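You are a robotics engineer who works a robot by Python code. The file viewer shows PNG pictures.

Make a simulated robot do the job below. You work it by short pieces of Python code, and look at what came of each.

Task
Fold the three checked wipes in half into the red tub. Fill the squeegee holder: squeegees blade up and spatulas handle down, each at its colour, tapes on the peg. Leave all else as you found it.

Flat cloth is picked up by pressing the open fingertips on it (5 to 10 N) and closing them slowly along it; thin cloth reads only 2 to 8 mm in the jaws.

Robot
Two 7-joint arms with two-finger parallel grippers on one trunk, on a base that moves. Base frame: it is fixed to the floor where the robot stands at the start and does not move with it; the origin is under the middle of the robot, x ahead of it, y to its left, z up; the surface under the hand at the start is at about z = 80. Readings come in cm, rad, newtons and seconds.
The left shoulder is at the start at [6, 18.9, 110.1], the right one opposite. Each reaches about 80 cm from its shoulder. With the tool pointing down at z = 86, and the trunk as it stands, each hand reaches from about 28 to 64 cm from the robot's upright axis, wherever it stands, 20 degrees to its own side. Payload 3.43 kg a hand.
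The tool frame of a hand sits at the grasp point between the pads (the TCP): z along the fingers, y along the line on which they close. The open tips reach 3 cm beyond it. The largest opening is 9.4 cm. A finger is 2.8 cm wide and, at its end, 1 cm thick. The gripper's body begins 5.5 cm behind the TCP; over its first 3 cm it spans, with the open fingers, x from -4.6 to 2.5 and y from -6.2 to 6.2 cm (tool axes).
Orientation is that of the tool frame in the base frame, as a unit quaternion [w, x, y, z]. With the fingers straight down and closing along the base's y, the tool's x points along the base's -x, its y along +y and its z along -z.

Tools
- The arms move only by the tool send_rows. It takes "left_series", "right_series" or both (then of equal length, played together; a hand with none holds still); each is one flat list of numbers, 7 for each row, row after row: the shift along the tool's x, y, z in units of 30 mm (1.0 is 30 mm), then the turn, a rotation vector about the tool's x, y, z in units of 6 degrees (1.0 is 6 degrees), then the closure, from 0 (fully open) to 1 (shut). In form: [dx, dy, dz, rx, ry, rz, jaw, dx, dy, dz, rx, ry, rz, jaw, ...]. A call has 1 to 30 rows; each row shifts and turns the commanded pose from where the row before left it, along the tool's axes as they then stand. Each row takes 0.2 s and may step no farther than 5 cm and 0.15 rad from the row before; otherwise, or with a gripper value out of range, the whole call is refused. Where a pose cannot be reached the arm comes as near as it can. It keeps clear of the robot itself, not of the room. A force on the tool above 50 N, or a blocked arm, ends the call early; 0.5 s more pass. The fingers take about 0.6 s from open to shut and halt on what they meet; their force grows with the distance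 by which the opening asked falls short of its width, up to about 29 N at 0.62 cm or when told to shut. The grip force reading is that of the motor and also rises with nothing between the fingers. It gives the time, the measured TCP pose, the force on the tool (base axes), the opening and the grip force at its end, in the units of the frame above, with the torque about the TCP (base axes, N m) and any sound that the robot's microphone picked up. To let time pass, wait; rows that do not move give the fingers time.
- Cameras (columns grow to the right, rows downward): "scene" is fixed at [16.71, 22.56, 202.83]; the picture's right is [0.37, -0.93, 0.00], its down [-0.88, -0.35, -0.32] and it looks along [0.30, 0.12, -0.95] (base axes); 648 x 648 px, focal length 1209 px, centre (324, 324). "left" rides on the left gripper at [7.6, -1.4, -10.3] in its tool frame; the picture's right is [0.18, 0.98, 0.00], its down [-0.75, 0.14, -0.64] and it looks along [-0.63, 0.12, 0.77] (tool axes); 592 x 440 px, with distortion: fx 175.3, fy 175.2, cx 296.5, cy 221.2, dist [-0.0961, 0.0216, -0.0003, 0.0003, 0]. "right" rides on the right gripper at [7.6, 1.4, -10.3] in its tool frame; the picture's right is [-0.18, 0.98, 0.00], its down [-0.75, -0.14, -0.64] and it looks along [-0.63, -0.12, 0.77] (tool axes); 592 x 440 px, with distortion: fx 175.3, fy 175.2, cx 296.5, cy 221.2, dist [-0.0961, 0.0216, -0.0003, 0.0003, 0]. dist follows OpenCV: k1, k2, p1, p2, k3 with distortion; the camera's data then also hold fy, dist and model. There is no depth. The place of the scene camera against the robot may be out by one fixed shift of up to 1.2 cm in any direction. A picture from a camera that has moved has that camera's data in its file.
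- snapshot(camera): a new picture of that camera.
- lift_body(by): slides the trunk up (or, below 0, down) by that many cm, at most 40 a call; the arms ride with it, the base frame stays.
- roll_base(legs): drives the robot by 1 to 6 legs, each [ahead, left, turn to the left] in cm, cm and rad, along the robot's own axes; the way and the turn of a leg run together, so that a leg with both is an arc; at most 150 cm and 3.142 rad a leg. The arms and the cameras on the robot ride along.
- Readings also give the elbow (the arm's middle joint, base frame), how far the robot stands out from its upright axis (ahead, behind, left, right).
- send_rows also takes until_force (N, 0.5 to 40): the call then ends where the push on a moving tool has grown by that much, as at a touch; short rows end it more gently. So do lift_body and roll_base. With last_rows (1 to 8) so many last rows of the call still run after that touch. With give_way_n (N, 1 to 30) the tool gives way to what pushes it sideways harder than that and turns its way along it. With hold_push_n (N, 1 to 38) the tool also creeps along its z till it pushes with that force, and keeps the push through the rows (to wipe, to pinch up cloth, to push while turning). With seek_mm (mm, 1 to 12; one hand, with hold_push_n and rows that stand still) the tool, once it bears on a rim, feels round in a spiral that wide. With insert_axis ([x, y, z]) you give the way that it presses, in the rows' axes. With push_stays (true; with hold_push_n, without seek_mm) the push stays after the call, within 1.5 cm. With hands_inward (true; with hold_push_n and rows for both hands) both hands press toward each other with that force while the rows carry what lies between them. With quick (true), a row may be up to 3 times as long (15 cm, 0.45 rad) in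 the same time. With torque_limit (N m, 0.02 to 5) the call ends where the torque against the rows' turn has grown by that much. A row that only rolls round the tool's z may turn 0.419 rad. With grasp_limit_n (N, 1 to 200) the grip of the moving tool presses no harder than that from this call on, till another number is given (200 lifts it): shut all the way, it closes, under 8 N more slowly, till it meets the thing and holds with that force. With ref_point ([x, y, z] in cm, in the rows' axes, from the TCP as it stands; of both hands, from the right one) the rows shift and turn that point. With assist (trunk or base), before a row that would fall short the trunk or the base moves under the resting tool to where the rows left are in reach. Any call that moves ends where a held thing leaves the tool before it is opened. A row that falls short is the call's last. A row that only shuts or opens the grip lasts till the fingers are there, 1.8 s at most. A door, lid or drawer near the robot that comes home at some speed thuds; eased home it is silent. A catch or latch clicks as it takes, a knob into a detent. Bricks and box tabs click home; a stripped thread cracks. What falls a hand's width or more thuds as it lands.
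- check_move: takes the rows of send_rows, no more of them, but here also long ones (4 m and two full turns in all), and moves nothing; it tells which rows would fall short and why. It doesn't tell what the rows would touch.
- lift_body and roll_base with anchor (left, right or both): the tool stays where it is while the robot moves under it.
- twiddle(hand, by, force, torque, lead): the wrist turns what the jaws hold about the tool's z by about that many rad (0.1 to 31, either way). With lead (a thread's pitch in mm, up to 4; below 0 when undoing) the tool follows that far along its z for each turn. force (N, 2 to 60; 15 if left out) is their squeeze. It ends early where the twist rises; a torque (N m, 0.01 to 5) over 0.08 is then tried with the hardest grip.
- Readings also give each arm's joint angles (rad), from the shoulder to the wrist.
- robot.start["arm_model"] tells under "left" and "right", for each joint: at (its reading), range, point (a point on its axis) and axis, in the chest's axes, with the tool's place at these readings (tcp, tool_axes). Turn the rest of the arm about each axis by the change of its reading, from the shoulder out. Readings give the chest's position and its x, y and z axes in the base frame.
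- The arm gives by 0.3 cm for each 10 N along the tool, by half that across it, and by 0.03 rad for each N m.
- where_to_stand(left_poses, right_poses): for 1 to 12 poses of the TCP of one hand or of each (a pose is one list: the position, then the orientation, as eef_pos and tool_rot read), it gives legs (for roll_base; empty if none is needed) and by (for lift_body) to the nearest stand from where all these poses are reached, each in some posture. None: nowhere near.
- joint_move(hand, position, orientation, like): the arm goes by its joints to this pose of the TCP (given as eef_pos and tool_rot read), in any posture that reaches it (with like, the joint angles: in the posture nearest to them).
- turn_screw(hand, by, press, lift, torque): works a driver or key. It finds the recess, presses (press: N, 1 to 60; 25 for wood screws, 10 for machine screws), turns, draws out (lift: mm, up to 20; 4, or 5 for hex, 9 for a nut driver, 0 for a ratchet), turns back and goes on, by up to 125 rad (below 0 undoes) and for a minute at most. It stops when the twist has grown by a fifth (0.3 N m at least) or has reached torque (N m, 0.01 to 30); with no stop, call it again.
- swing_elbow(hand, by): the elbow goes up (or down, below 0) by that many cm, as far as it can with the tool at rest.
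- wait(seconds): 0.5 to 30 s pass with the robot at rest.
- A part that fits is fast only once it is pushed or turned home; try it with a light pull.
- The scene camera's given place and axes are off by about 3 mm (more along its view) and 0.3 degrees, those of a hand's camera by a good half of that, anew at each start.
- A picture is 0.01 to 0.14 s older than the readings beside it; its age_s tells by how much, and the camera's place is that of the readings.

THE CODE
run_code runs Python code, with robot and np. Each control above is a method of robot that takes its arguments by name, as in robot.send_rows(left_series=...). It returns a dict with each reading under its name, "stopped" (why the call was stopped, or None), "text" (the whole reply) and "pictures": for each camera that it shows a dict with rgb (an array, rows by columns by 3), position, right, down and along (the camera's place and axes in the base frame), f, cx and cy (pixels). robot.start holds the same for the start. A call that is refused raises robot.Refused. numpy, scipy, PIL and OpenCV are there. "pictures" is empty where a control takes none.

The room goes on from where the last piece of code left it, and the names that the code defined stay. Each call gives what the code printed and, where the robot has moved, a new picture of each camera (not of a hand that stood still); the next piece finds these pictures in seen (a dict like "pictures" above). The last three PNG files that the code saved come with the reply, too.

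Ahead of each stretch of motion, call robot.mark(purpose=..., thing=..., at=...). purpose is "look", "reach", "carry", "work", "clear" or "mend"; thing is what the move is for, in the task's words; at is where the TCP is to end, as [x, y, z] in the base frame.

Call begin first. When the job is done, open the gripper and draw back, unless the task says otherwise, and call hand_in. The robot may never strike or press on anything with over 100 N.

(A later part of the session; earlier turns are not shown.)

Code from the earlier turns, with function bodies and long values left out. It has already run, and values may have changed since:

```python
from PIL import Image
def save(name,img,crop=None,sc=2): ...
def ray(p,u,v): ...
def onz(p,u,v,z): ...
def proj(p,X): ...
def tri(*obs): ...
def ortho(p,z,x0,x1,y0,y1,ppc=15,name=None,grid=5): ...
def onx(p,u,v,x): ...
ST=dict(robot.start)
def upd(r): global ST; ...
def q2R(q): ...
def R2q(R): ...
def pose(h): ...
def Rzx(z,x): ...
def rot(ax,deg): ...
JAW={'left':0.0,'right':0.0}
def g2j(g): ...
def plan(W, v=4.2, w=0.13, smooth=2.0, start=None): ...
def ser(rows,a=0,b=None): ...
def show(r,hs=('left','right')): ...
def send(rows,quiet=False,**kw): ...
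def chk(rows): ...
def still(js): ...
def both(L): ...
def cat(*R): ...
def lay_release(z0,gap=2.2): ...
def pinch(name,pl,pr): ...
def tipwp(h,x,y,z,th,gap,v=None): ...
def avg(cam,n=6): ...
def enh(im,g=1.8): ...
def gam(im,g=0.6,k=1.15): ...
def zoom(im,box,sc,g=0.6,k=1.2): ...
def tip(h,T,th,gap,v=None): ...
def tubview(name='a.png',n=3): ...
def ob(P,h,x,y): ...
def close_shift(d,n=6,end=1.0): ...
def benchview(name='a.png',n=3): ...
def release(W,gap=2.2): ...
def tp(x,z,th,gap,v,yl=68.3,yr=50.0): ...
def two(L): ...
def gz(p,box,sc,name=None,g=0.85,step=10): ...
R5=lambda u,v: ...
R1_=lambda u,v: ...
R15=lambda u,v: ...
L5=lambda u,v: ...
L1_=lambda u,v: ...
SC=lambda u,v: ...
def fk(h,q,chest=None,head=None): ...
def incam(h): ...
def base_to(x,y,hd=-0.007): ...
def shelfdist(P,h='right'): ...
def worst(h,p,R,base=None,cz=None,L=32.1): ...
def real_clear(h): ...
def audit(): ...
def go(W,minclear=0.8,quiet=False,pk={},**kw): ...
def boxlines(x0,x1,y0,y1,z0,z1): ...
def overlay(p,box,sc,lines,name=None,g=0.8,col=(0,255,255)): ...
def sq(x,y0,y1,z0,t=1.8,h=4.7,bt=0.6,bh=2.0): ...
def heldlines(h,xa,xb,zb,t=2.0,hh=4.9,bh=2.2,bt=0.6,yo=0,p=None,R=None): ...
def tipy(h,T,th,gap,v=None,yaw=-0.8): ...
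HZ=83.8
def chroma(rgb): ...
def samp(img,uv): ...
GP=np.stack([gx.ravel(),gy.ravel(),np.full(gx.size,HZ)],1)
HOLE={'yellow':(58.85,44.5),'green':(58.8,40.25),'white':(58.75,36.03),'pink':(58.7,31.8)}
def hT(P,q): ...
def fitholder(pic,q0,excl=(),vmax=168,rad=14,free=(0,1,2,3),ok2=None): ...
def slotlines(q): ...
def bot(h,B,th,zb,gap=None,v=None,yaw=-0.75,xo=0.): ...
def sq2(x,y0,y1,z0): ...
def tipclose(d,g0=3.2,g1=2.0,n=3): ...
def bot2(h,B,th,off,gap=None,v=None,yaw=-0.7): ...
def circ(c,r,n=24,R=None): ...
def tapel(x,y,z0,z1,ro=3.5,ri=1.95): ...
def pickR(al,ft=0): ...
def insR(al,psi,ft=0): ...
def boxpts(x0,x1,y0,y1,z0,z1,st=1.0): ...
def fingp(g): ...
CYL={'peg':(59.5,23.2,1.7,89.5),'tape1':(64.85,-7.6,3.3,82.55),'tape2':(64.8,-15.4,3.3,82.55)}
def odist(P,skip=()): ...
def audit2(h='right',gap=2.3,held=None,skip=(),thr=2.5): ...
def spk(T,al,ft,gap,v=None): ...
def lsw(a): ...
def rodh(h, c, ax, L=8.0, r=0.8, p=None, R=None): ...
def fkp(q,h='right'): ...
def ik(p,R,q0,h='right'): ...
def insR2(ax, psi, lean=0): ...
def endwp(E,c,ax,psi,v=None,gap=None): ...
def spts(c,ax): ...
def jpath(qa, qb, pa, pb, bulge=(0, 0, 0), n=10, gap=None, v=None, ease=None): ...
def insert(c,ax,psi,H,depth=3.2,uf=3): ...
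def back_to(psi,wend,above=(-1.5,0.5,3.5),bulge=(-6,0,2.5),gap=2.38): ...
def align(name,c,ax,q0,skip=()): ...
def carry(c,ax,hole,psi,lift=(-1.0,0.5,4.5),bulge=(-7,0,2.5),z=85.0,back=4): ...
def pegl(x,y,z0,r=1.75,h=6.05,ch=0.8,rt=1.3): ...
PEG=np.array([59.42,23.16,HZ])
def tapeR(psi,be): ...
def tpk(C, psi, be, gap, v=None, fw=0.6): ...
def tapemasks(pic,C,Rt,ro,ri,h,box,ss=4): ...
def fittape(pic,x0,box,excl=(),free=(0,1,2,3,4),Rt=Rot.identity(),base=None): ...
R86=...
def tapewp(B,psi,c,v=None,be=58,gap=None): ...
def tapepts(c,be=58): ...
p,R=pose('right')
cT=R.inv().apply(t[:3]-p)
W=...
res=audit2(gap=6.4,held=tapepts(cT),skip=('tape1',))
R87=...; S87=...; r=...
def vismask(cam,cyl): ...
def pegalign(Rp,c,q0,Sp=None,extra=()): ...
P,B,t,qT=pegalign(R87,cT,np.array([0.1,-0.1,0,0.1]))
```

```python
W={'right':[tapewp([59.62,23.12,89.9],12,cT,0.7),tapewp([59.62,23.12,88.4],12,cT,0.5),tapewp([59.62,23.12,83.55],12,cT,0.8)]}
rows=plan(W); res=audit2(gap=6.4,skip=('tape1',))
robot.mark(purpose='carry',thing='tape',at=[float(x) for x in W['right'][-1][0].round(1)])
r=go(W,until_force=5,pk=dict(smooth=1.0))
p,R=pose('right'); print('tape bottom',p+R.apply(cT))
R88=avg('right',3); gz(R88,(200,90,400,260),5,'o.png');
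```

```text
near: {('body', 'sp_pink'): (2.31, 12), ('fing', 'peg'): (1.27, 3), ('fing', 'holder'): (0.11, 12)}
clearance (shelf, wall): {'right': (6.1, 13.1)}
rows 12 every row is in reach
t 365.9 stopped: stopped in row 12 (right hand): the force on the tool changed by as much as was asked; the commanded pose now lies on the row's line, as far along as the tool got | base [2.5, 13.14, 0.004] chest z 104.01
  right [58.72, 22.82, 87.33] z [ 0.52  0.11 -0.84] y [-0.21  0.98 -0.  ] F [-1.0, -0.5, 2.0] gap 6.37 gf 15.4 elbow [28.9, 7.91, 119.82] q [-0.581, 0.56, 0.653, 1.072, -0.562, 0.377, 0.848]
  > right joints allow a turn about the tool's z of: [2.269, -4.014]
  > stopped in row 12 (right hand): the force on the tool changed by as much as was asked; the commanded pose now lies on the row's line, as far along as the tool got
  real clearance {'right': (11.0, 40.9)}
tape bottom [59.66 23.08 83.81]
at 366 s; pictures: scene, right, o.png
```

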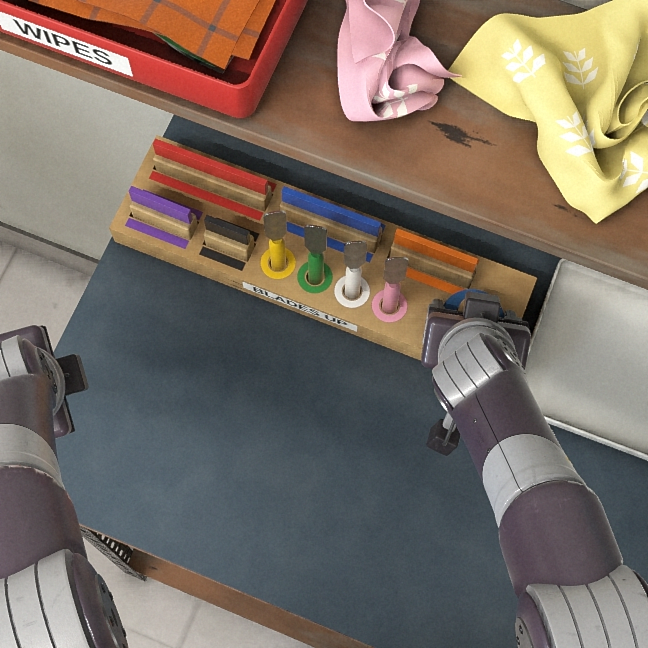

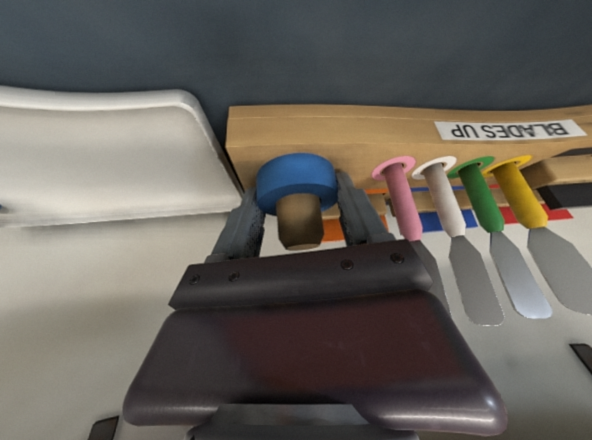

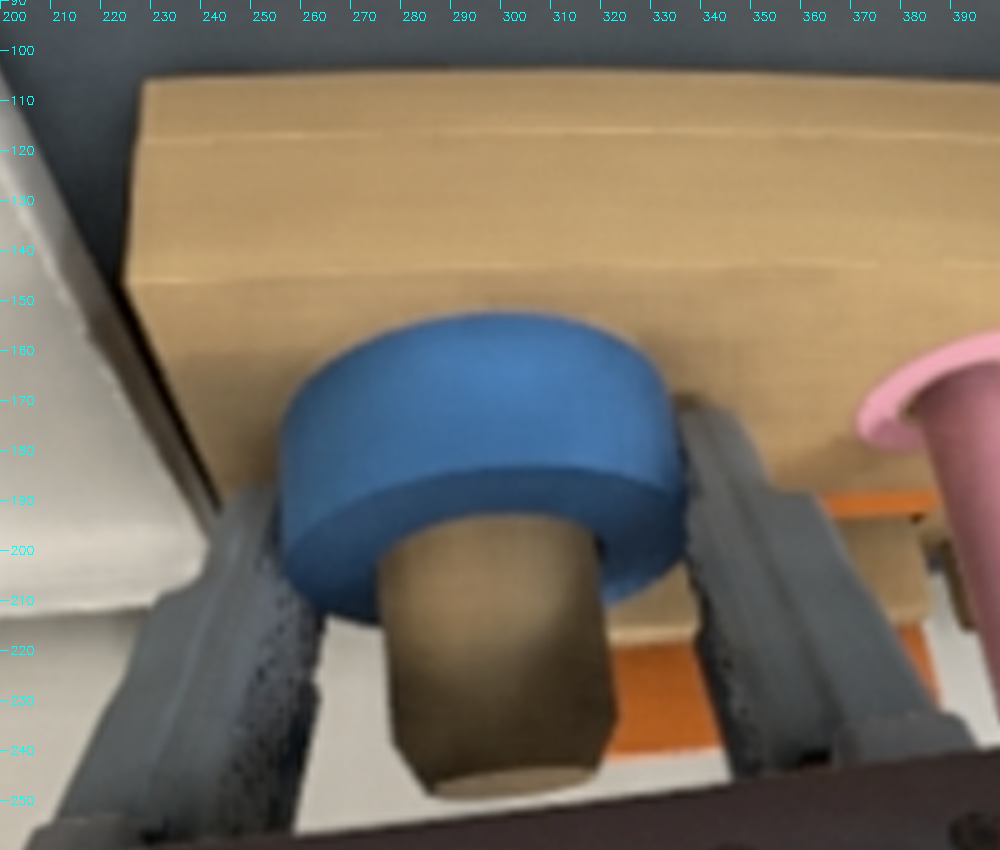

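```python
robot.mark(purpose='clear',thing='tape',at=[53,21,92.5])
r=send({'right':still([g2j(7.55)]*3)},quiet=True)
del CYL['tape1']; CYL['tapeP']=(59.5,23.1,3.3,86.2)
W={'right':[tpk([57.8,22.75,87.3],12,58,7.55,1.8),tpk([54.2,21,90.0],8,58,7.55,3.0),tpk([54.5,10,90.5],-8,58,7.55),tpk([62.8,-13.5,87.3],-45,58,7.55),tpk([64.85,-15.55,84.4],-50,58,7.55,1.8)]}
rows=plan(W); res=audit2(gap=7.55)
robot.mark(purpose='reach',thing='second tape',at=[64.1,-14.8,83.7])
if all(v[0]>0.8 or (v[1]<3 and v[0]>0.3) for v in res.values()):
    r=go(W)
    if r:
        R89=avg('right',4)
        t2=fittape(R89,[64.9,-15.6,80.2,3.26,1.82,2.39,0,0],(248,108,338,196),free=(0,1,2))
        t2=fittape(R89,np.r_[t2[:2],80.22,t2[3:]],(248,108,338,196),free=(0,1))
        overlay(R89,(190,90,400,240),6,tapel(t2[0],t2[1],t2[2],t2[2]+t2[5],t2[3],t2[4])+[([55,-19.7,81.35],[71,-19.7,81.35])],'o.png')
```

```text
near: {('body', 'sp_pink'): (2.36, 0), ('fing', 'holder'): (0.7, 0), ('fing', 'peg'): (1.73, 2), ('fing', 'sp_pink'): (2.14, 0), ('fing', 'tapeP'): (0.41, 0), ('fing', 'tape2'): (1.23, 16)}
clearance (shelf, wall): {'right': (4.5, 5.0)}
rows 17 every row is in reach
t 371.3 stopped: None | base [2.5, 13.14, 0.004] chest z 104.01
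  right [64.29, -14.74, 86.88] z [ 0.34 -0.4  -0.85] y [ 0.77  0.64 -0.  ] F [-0.8, 0.7, 0.7] gap 7.55 gf 0.0 elbow [33.52, -6.12, 118.0] q [0.023, 0.59, 0.721, 0.908, -0.702, 0.661, 1.36]
  > right joints allow a turn about the tool's z of: [1.745, -4.538]
  real clearance {'right': (6.4, 37.2)}
tape fit [ 65.04 -15.51  80.18   3.26   1.82   2.39   0.     0.  ] 37.8
tape fit [ 65.02 -15.48  80.22   3.26   1.82   2.39   0.     0.  ] 39.3
at 371 s; pictures: scene, right, o.png
```

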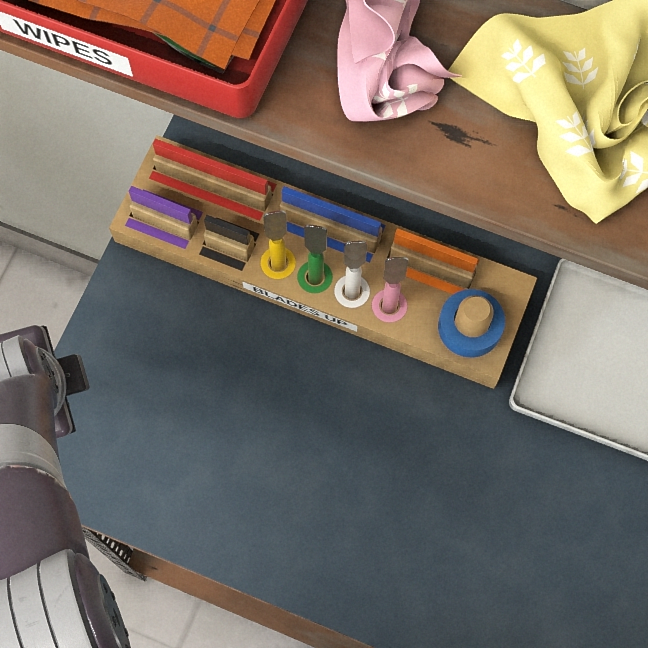

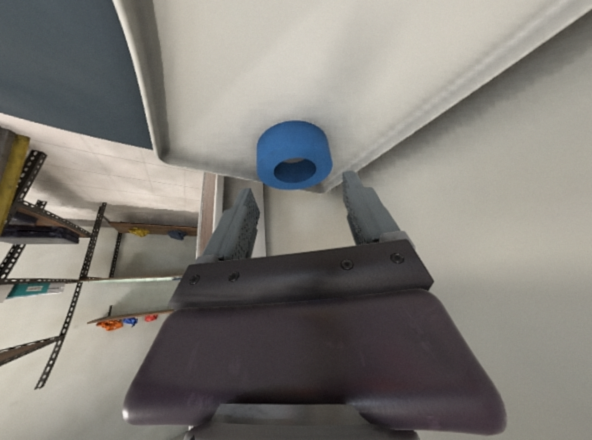

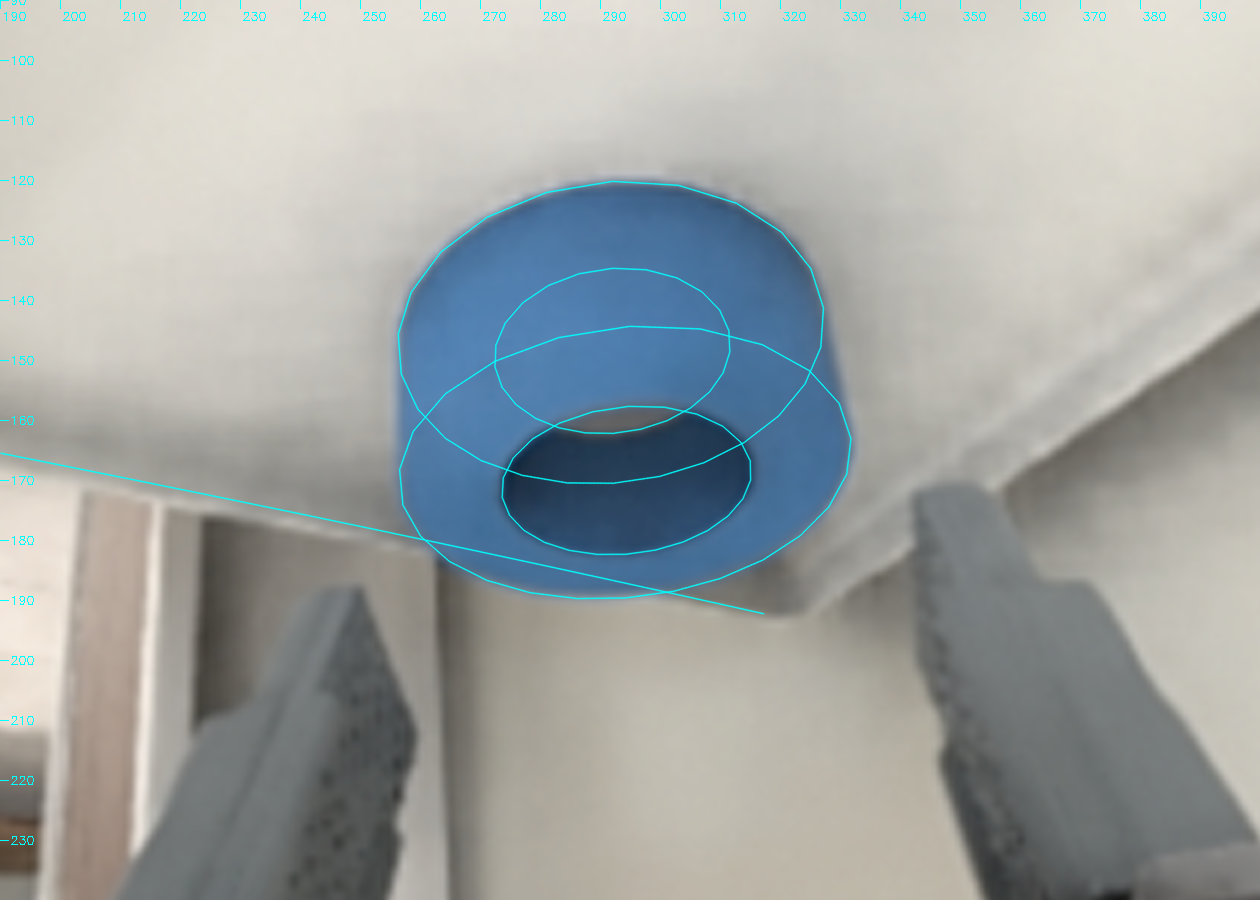

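```python
CYL['tape2']=(64.94,-15.55,3.27,82.55)
W={'right':[tpk([64.94,-15.55,83.0],-53,58,None,1.2),tpk([64.94,-15.55,81.25],-55,58,None,0.9)]}
rows=plan(W); res=audit2(gap=7.55)
r=go(W,until_force=4,pk=dict(smooth=1.5)) if res.get(('fing','rimR'),(9,))[0]>0.25 else None
if r and not r['stopped']:
    r=send({'right':still([1.0]*2)},grasp_limit_n=18)
    R90=avg('right',4); gz(R90,(200,90,400,270),4,'o2.png')
    if 6.2<ST['right_finger_gap']<6.6:
        t=fittape(R90,[65.02,-15.48,80.22,3.26,1.82,2.39,0,0],(250,145,345,224),free=(0,1,2))
        p,R=pose('right'); cT2=R.inv().apply(t[:3]-p); print(cT2)
        W={'right':[tapewp([64.7,-15.2,82.6],-55,cT2,1.5),tapewp([62.5,-10,86.5],-45,cT2,3.0),tapewp([59,13.5,91.2],0,cT2),tapewp([59.6,23.15,90.8],12,cT2,3.0)]}
        rows=plan(W); res=audit2(gap=6.4,held=tapepts(cT2),skip=('tape2',))
        robot.mark(purpose='carry',thing='second tape',at=[float(x) for x in W['right'][-1][0].round(1)])
        if all(v[0]>0.8 or v[1]<3 for v in res.values()):
            r=go(W)
            if r:
                R91=avg('right',4); S91=avg('scene',3)
                P,B,t,qT=pegalign(R91,cT2,qT,extra=[(59.42,23.16,3.5,86.5)])
                overlay(S91,(420,250,530,360),7,circ([59.42,23.16,HZ+B[2]-P[2]+2.39],3.26),'s.png')
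```

```text
near: {('fing', 'tape2'): (0.51, 5), ('fing', 'rimR'): (0.49, 5), ('fing', 'bench'): (0.83, 5)}
clearance (shelf, wall): {'right': (4.8, 4.6)}
rows 5 every row is in reach
t 373.1 stopped: None | base [2.5, 13.14, 0.004] chest z 104.01
  right [64.41, -14.78, 83.75] z [ 0.31 -0.43 -0.85] y [0.82 0.57 0.  ] F [-0.9, 0.8, 0.7] gap 7.55 gf 0.0 elbow [34.69, -5.8, 115.51] q [0.012, 0.681, 0.731, 0.836, -0.74, 0.686, 1.489]
  > right joints allow a turn about the tool's z of: [1.571, -4.538]
  real clearance {'right': (8.0, 38.8)}
t 374.2 stopped: None | base [2.5, 13.14, 0.004] chest z 104.01
  right [64.41, -14.78, 83.77] z [ 0.3  -0.43 -0.85] y [0.82 0.57 0.  ] F [-0.9, 0.9, 0.7] gap 6.5 gf 15.8 elbow [34.69, -5.8, 115.51] q [0.01, 0.682, 0.728, 0.836, -0.738, 0.689, 1.485]
  > right joints allow a turn about the tool's z of: [1.571, -4.538]
tape fit [ 65.03 -15.53  80.2    3.26   1.82   2.39   0.     0.  ] 95.8
[1.06 0.06 3.55]
near: {('fing', 'bench'): (1.16, 0), ('fing', 'rimR'): (0.96, 0), ('fing', 'peg'): (1.33, 13), ('held', 'bench'): (0.86, 0), ('held', 'rimR'): (0.96, 0), ('held', 'peg'): (1.02, 13)}
clearance (shelf, wall): {'right': (4.6, 4.6)}
rows 16 every row is in reach
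t 377.4 stopped: stopped in row 11 (right hand): the held thing left the tool; the commanded pose is now the measured one | base [2.5, 13.14, 0.004] chest z 104.0
  right [58.74, 9.02, 93.66] z [ 0.53 -0.09 -0.84] y [0.16 0.99 0.  ] F [-0.6, 0.3, 1.0] gap 2.77 gf 0.1 elbow [26.11, 1.71, 124.9] q [-0.389, 0.241, 0.773, 1.218, -0.625, 0.499, 1.045]
  > right joints allow a turn about the tool's z of: [2.094, -4.189]
  > stopped in row 11 (right hand): the held thing left the tool; the commanded pose is now the measured one
  real clearance {'right': (6.8, 37.9)}
holder fit [ 0.05 -0.01  0.05  0.1 ] ncc 0.994 n 834
tape fit [62.87 -1.72 92.93  3.26  1.82  2.39 -8.85 49.76] 792.2
peg [59.51 23.15 83.85] tape [59.74  8.92 90.1 ] [62.87 -1.72 92.93] need [-0.23 14.23 -6.25] [-3.37 24.87 -9.09]
at 378 s; pictures: scene, right, o2.png, o.png, s.png
```

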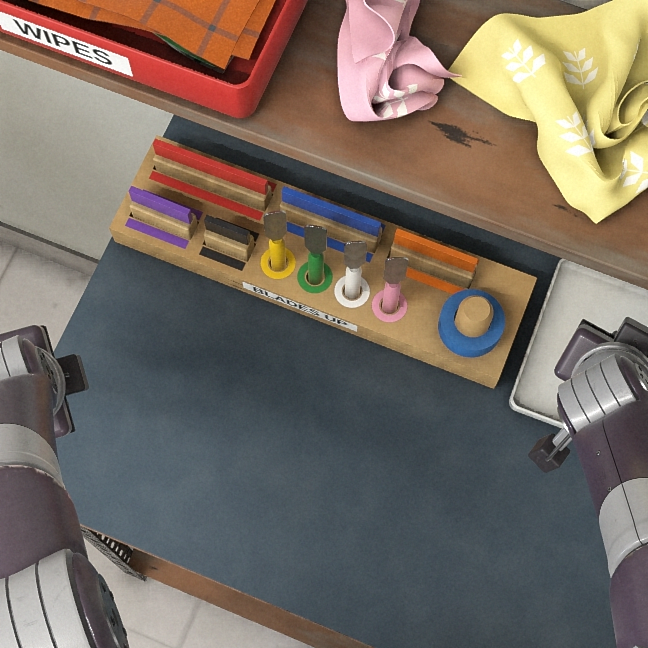

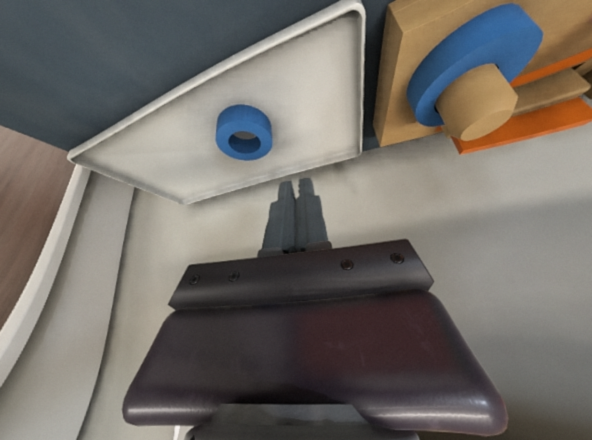

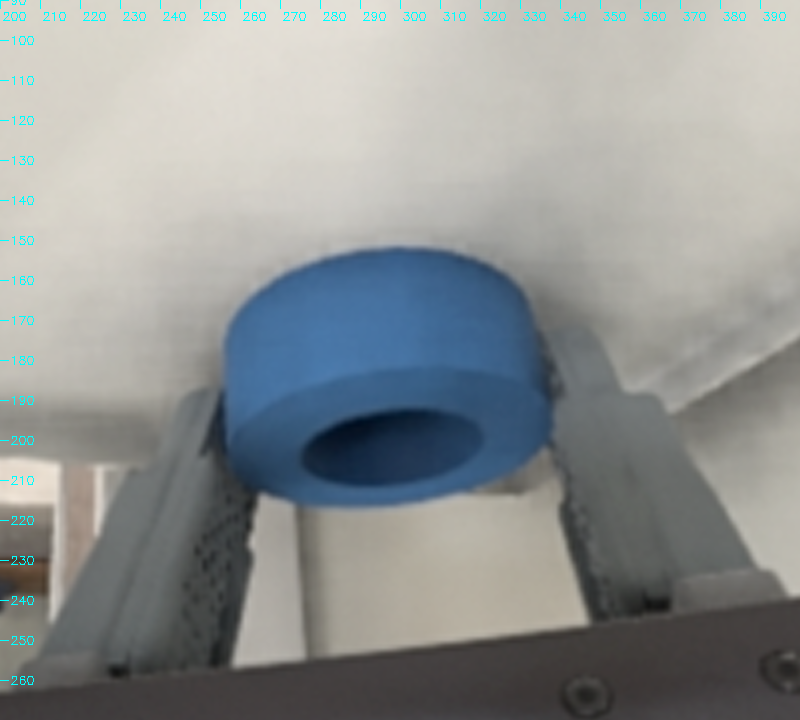

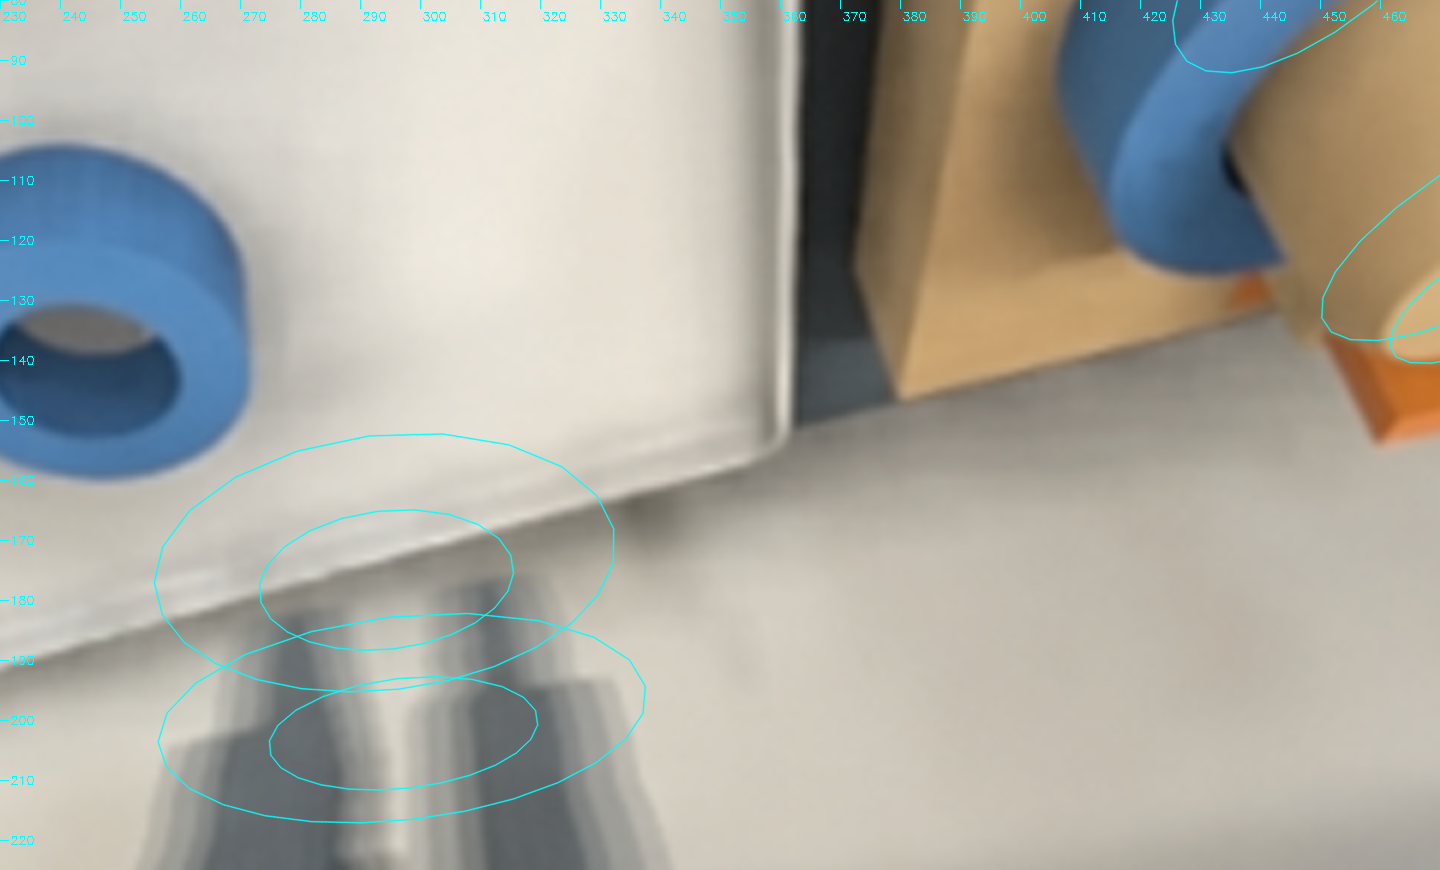

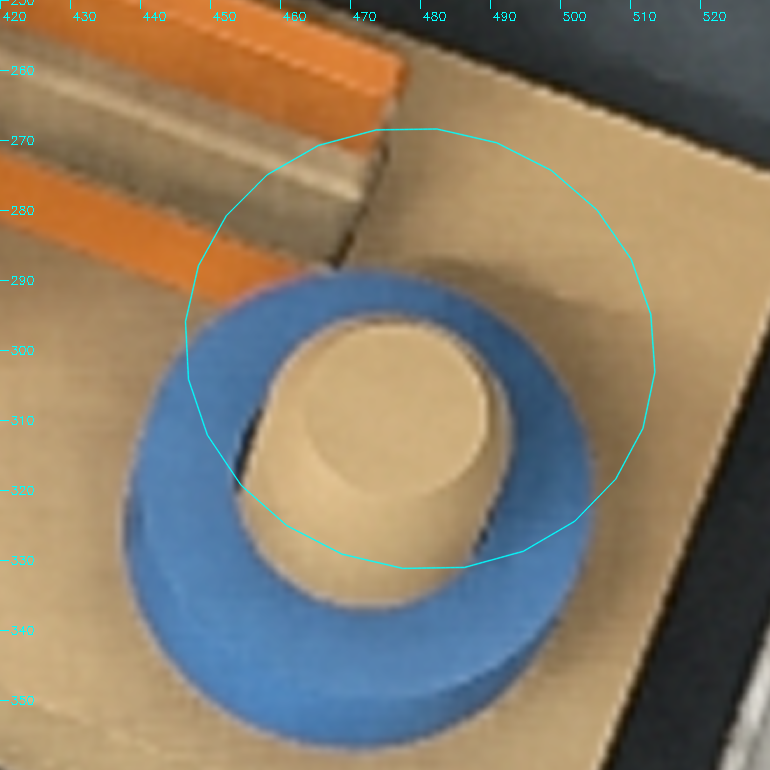

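```python
R92=avg('right',4); print(ST['text'][-600:])
g=onz(R92,244,143,82.6); print(g)
t3=fittape(R92,[g[0],g[1],80.2,3.26,1.82,2.39,0,0],(208,96,282,168),free=(0,1))
overlay(R92,(190,80,340,200),7,tapel(t3[0],t3[1],t3[2],t3[2]+t3[5],t3[3],t3[4]),'o.png');
```

```text
.002, 0.909, -0.744]
left_elbow: [13.93, 26.1, 140.3]
right_eef_pos: [34.76, 1.1, 98.86]
right_tool_rot: [-0.004, 0.001, 1.0, -0.003]
right_contact_force: [0.0, 0.0, 0.0]
right_wrist_torque: [0.0, 0.0, 0.0]
right_finger_gap: 9.41
right_finger_force: 0.1
right_joint angles: [-0.606, 0.225, 0.309, 1.887, 0.002, 0.73, 0.607]
right_elbow: [18.01, -10.61, 137.51]
trunk travel left (down, up): [-67.3, 31.7]
robot x, y, heading: [-0.06, -0.03, -0.005]
stands out: [40.0, 23.0, 48.0, 28.0]
chest position: [0.09, 0.12, 110.07]
chest axes: [[1.0, 0.0, -0.0009], [0.0, 1.0, -0.0011], [0.0009, 0.0011, 1.0]]
[61.29  2.76 82.6 ]
tape fit [61.28  2.82 80.2   3.26  1.82  2.39  0.    0.  ] 26.2
at 378 s; pictures: o.png
```

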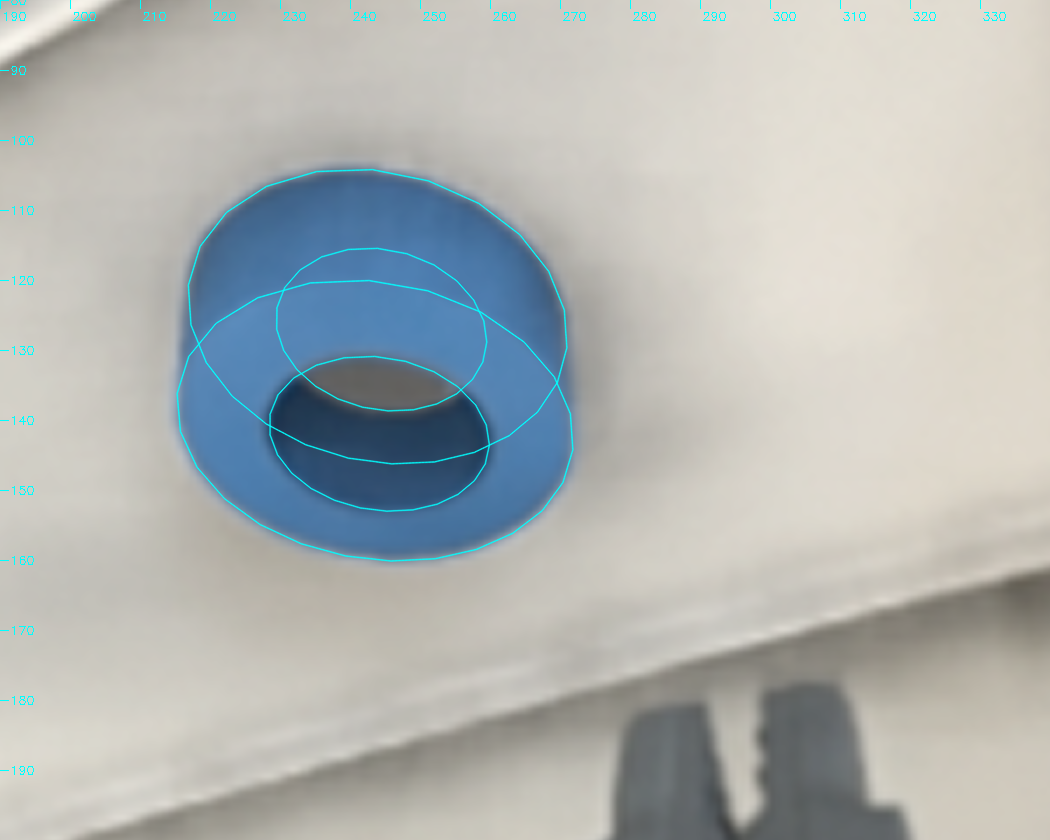

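```python
CYL['tape2']=(61.26,2.74,3.27,82.55); JAW['right']=1.0
robot.mark(purpose='mend',thing='second tape',at=[60.8,2.8,83.6])
W={'right':[tpk([60.8,4.2,86.8],-6,58,7.7,1.8,fw=1.1),tpk([61.26,2.74,84.3],-5,58,7.7,1.3,fw=1.1),tpk([61.26,2.74,81.12],-5,58,7.7,0.9,fw=1.1)]}
rows=plan(W,smooth=1.5); res=audit2(gap=7.7); print(rows['right'][:,6].round(2),[round(float(p[2]),1) for p,R in plan.tr['right']])
r=go(W,until_force=4,pk=dict(smooth=1.5))
if r and not r['stopped']:
    r=send({'right':still([1.0]*3)},grasp_limit_n=200)
    R93=avg('right',4)
    t=fittape(R93,[61.28,2.82,80.22,3.26,1.82,2.39,0,0],(248,145,347,228),free=(0,1,2))
    p,R=pose('right'); cT3=R.inv().apply(t[:3]-p); print(cT3)
    gz(R93,(200,110,400,270),5,'o.png')
```

```text
near: {('fing', 'tape2'): (0.58, 7), ('fing', 'bench'): (0.7, 10)}
[0.92 0.72 0.5  0.29 0.19 0.18 0.18 0.18 0.18 0.18 0.18] [93.3, 92.2, 91.0, 89.9, 88.7, 87.6, 86.6, 85.7, 84.8, 84.0, 83.7]
clearance (shelf, wall): {'right': (6.7, 11.7)}
rows 11 every row is in reach
t 383.8 stopped: None | base [2.5, 13.14, 0.004] chest z 104.01
  right [60.8, 2.72, 83.69] z [ 0.53 -0.04 -0.85] y [ 0.08  1.   -0.  ] F [-0.4, -0.1, 1.3] gap 7.65 gf 0.0 elbow [30.01, -0.78, 119.4] q [-0.215, 0.379, 0.939, 1.114, -0.763, 0.232, 1.009]
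  > right joints allow a turn about the tool's z of: [2.443, -4.887]
  real clearance {'right': (11.3, 49.3)}
t 384.7 stopped: None | base [2.5, 13.14, 0.004] chest z 104.01
  right [60.79, 2.79, 83.72] z [ 0.53 -0.05 -0.85] y [ 0.08  1.   -0.  ] F [-0.4, -0.1, 1.4] gap 6.42 gf 29.2 elbow [30.1, -0.79, 119.39] q [-0.218, 0.38, 0.935, 1.115, -0.761, 0.237, 1.007]
  > right joints allow a turn about the tool's z of: [2.443, -4.887]
tape fit [61.33  2.86 80.21  3.26  1.82  2.39  0.    0.  ] 216.1
[1.4  0.13 3.26]
at 385 s; pictures: scene, right, o.png
```

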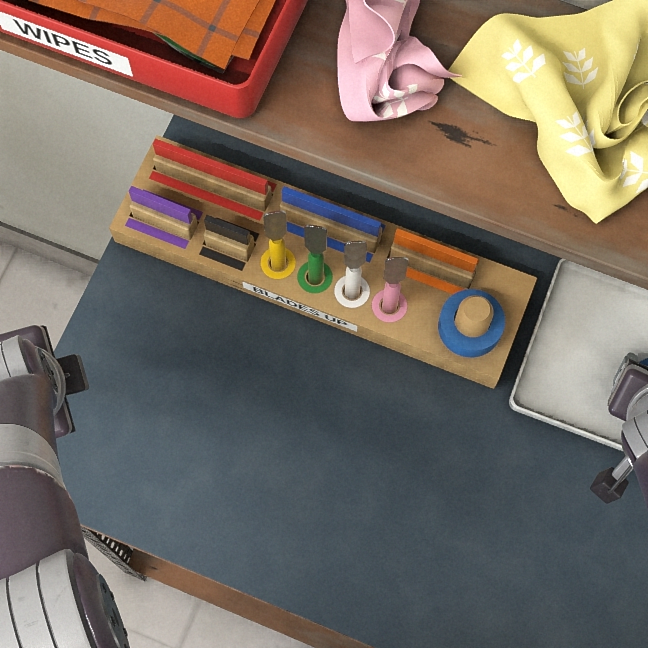

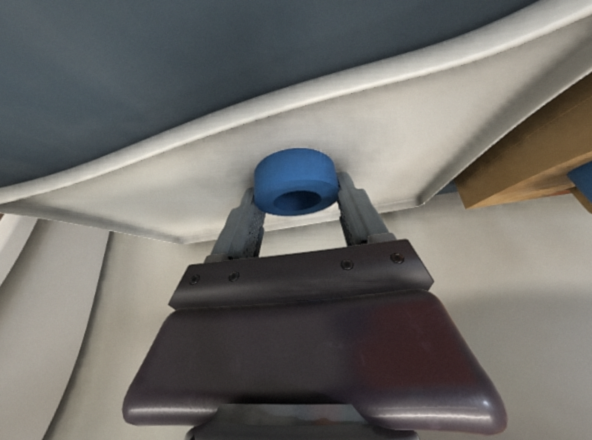

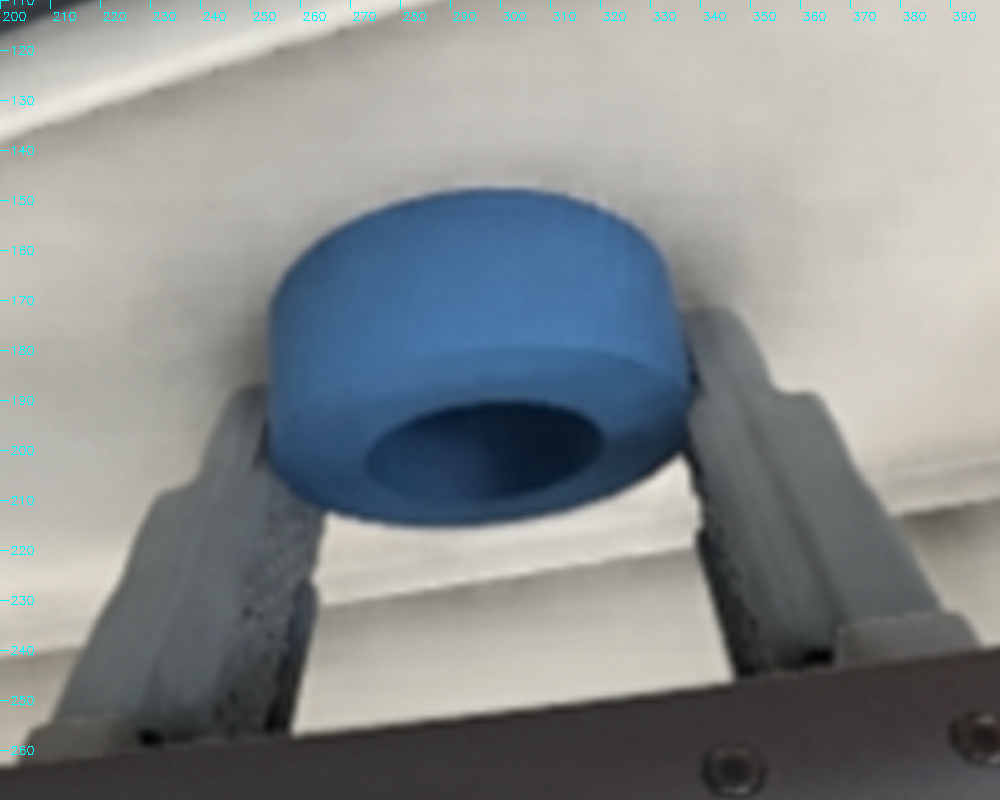

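```python
W={'right':[tapewp([61.2,3.0,82.6],-5,cT3,1.3),tapewp([60.5,6,87.5],-3,cT3,2.3),tapewp([59.5,14.5,91.2],5,cT3,2.6),tapewp([59.6,23.15,90.8],12,cT3,2.3)]}
rows=plan(W); res=audit2(gap=6.4,held=tapepts(cT3),skip=('tape2',))
robot.mark(purpose='carry',thing='second tape',at=[float(x) for x in W['right'][-1][0].round(1)])
if all(v[0]>0.8 or v[1]<3 for v in res.values()):
    r=go(W)
    if r and not r['stopped']:
        R94=avg('right',4); S94=avg('scene',3)
        P,B,t,qT=pegalign(R94,cT3,qT,extra=[(59.42,23.16,3.5,86.5)])
        overlay(S94,(420,250,530,360),7,circ([59.42,23.16,HZ+B[2]-P[2]+2.39],3.26),'s.png')
```

```text
near: {('fing', 'bench'): (1.09, 0), ('fing', 'peg'): (1.25, 11), ('held', 'bench'): (0.84, 0), ('held', 'peg'): (1.0, 11)}
clearance (shelf, wall): {'right': (5.7, 11.7)}
rows 14 every row is in reach
t 388.7 stopped: None | base [2.5, 13.14, 0.004] chest z 104.03
  right [59.19, 22.84, 94.32] z [ 0.52  0.11 -0.85] y [-0.2   0.98  0.  ] F [-0.3, -0.3, 1.1] gap 6.42 gf 28.9 elbow [27.69, 6.91, 123.2] q [-0.574, 0.49, 0.546, 1.089, -0.389, 0.52, 0.667]
  > right joints allow a turn about the tool's z of: [2.443, -3.665]
  real clearance {'right': (5.7, 31.8)}
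holder fit [ 0.23  0.06 -0.17  0.1 ] ncc 0.988 n 5676
tape fit [59.64 23.08 90.84  3.26  1.82  2.39 -0.39  1.19] 193.6
peg [59.68 23.22 83.63] tape [59.68 23.08 90.81] [59.64 23.08 90.84] need [ 0.    0.13 -7.18] [ 0.04  0.14 -7.21]
at 389 s; pictures: scene, right, o.png, s.png
```

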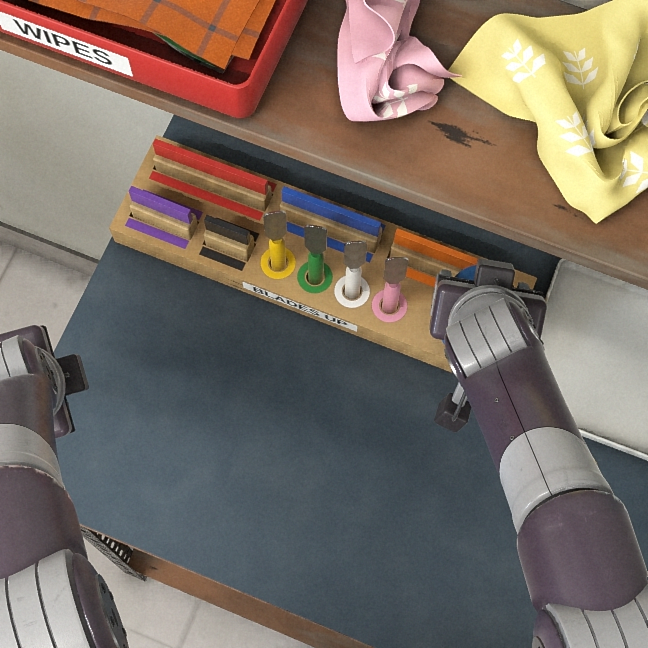

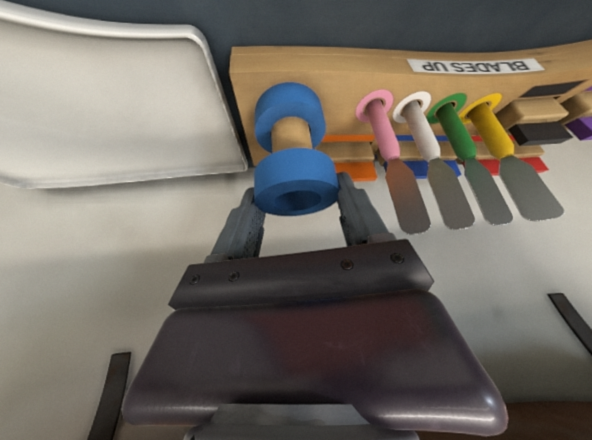

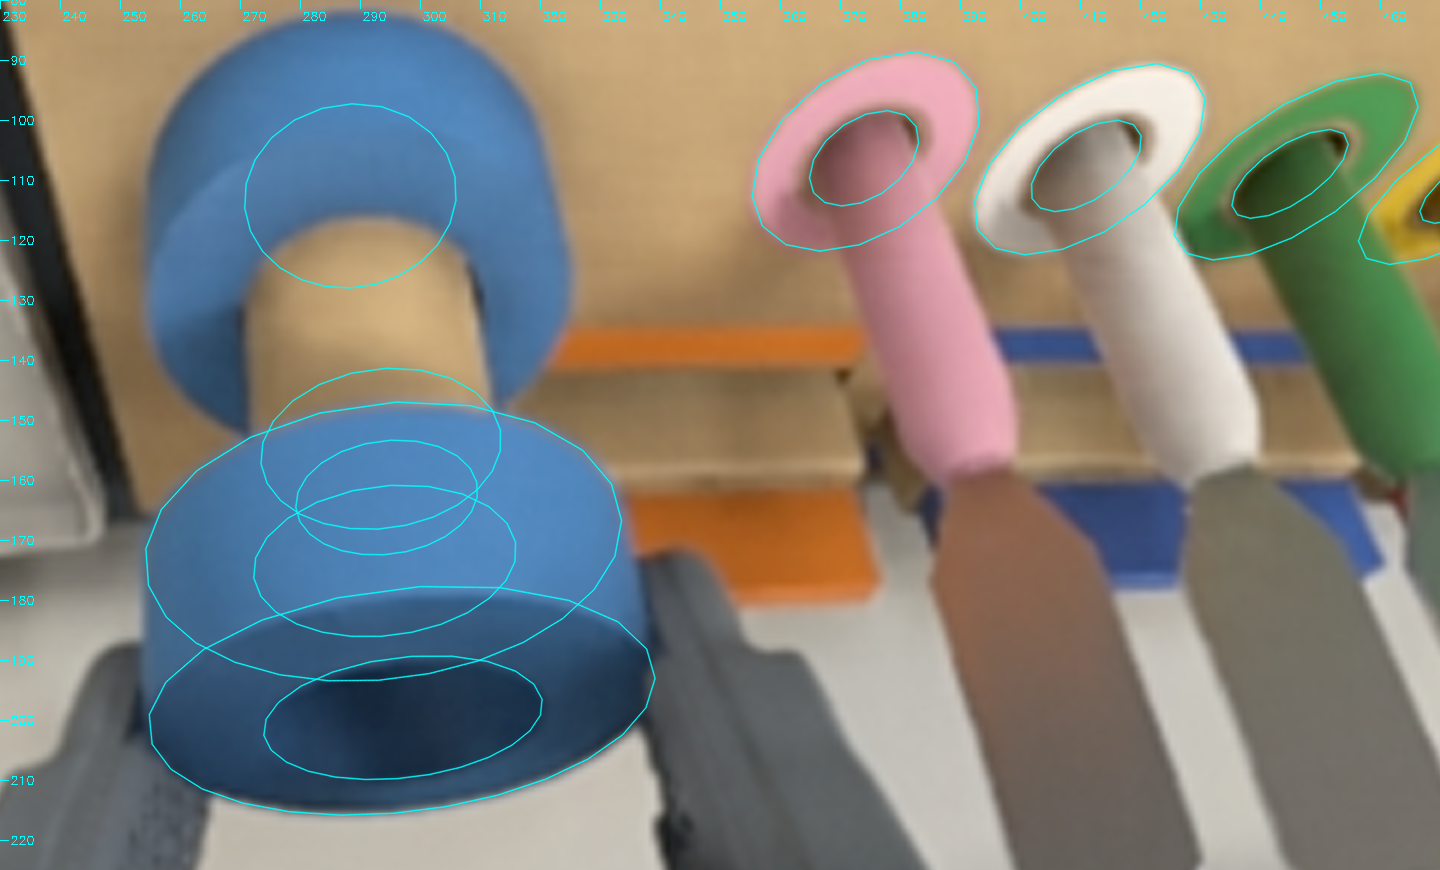

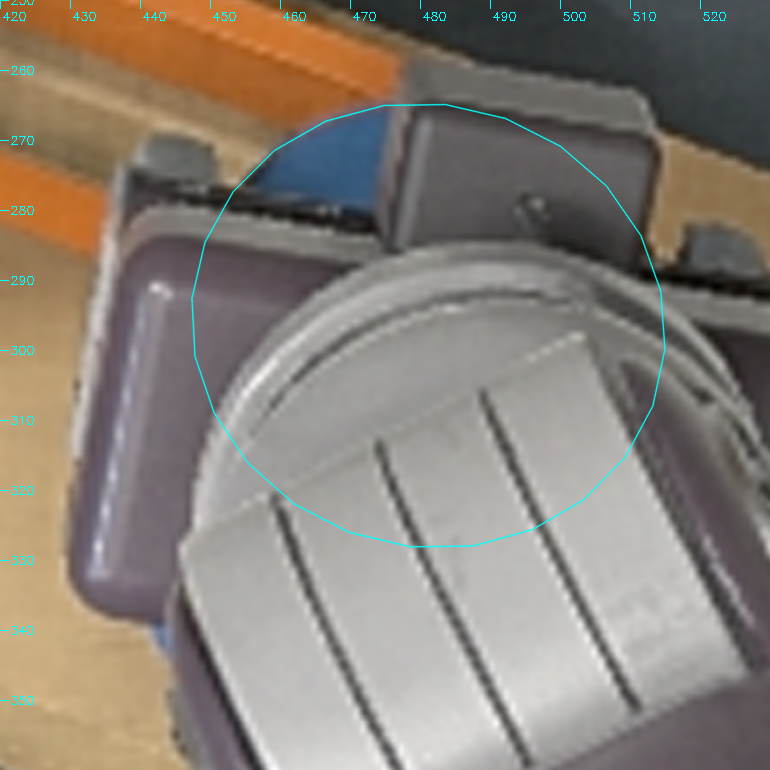

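```python
W={'right':[tapewp([59.6,23.16,89.9],12,cT3,0.7),tapewp([59.6,23.16,88.4],12,cT3,0.5),tapewp([59.6,23.16,86.0],12,cT3,0.7)]}
robot.mark(purpose='carry',thing='second tape',at=[float(x) for x in W['right'][-1][0].round(1)])
r=go(W,until_force=5,pk=dict(smooth=1.0))
p,R=pose('right'); print('tape bottom',p+R.apply(cT3))
R95=avg('right',3); gz(R95,(200,90,400,260),5,'o.png');
```

```text
clearance (shelf, wall): {'right': (6.0, 12.7)}
rows 9 every row is in reach
t 391.1 stopped: None | base [2.5, 13.14, 0.004] chest z 104.04
  right [59.04, 22.85, 89.66] z [ 0.52  0.11 -0.84] y [-0.21  0.98 -0.  ] F [0.0, -0.4, 4.6] gap 6.42 gf 29.0 elbow [28.61, 7.62, 120.9] q [-0.578, 0.536, 0.621, 1.073, -0.494, 0.422, 0.771]
  > right joints allow a turn about the tool's z of: [2.269, -3.84]
  real clearance {'right': (9.3, 37.8)}
tape bottom [59.56 23.08 86.15]
at 391 s; pictures: scene, right, o.png
```

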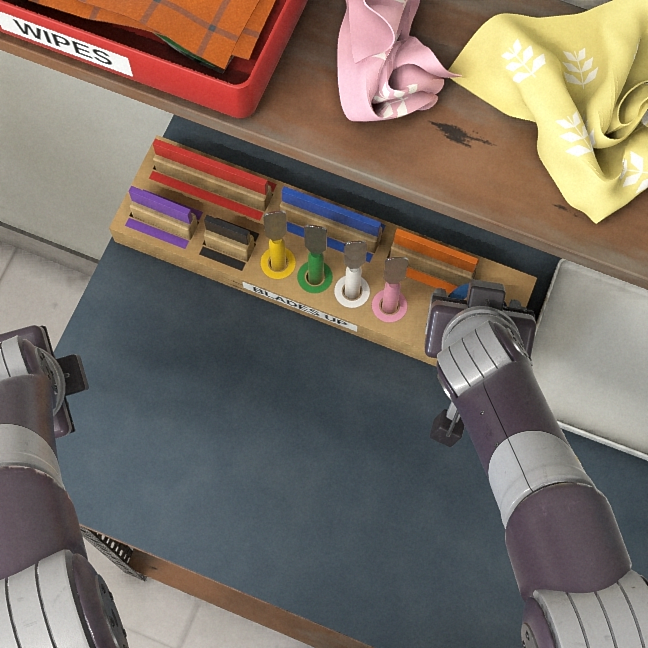

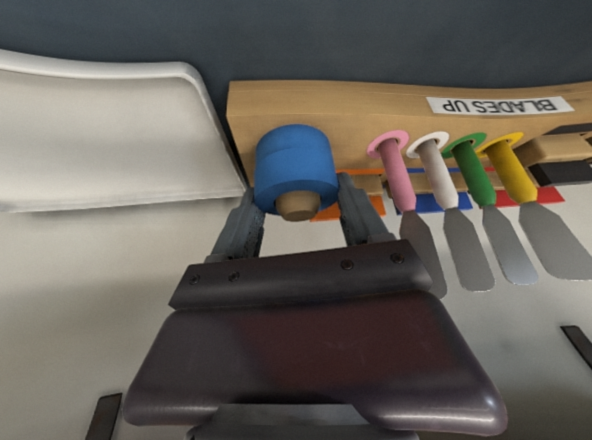

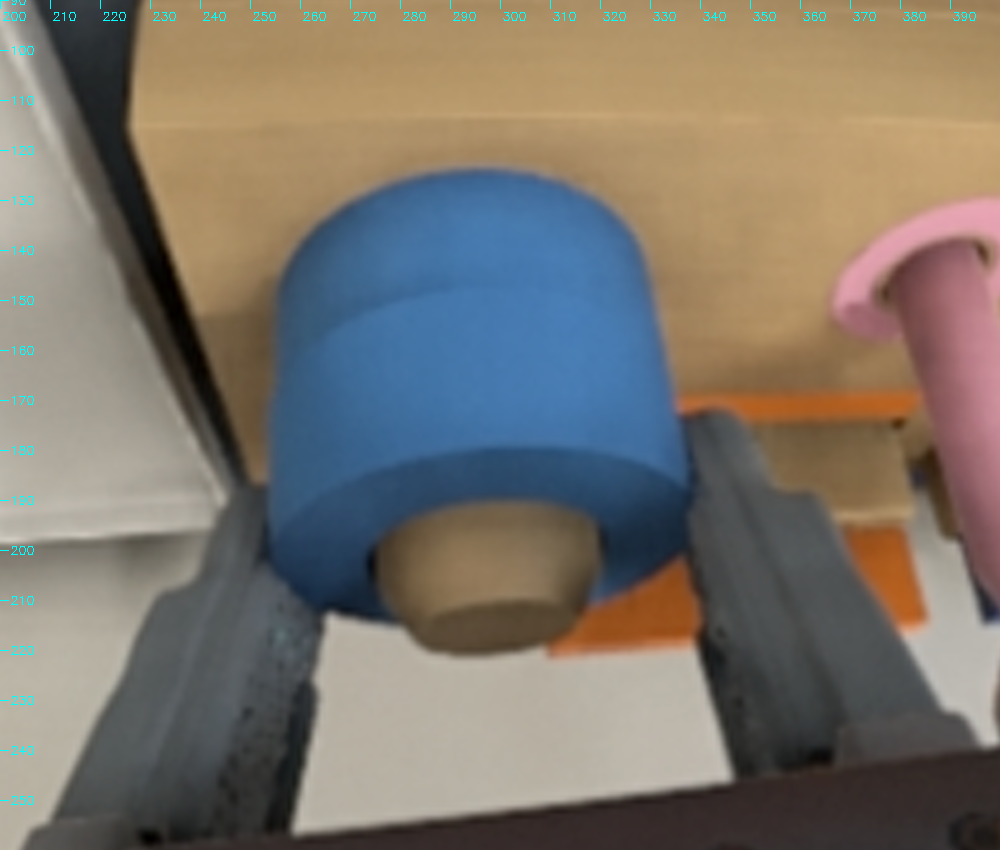

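```python
robot.mark(purpose='clear',thing='second tape',at=[44,16,97])
r=send({'right':still([g2j(7.6)]*3)},quiet=True)
CYL['tapeP']=(59.5,23.1,3.3,88.6); CYL.pop('tape2',None)
W={'right':[tpk([57.3,22.65,89.3],12,58,7.6,1.8,fw=1.1),tpk([53,21.5,91.5],12,59,7.6,3.0,fw=1.1),tpk([44,16.5,94.5],12,64,9.4,3.5,fw=1.1)]}
rows=plan(W); res=audit2(gap=7.6)
r=go(W)
SF=avg('scene',5); RF=avg('right',3)
Image.fromarray(gam(SF['rgb'],0.9,1.0)).resize((1296,1296),Image.BICUBIC).save('s.png'); gz(RF,(180,60,520,260),5,'o.png');
```

```text
near: {('body', 'sp_pink'): (2.33, 0), ('fing', 'peg'): (1.82, 0), ('fing', 'sp_pink'): (2.1, 0), ('fing', 'tapeP'): (0.38, 0)}
clearance (shelf, wall): {'right': (8.9, 13.1)}
rows 9 every row is in reach
t 394.2 stopped: None | base [2.5, 13.14, 0.004] chest z 104.02
  right [43.73, 16.44, 97.24] z [ 0.43  0.09 -0.9 ] y [-0.21  0.98  0.  ] F [0.2, -0.4, 1.2] gap 9.25 gf 0.1 elbow [16.69, 0.61, 130.68] q [-0.646, -0.115, 0.74, 1.653, -0.414, 0.476, 0.773]
  > right joints allow a turn about the tool's z of: [2.269, -3.84]
  real clearance {'right': (16.0, 40.5)}
at 394 s; pictures: scene, right, s.png, o.png
```

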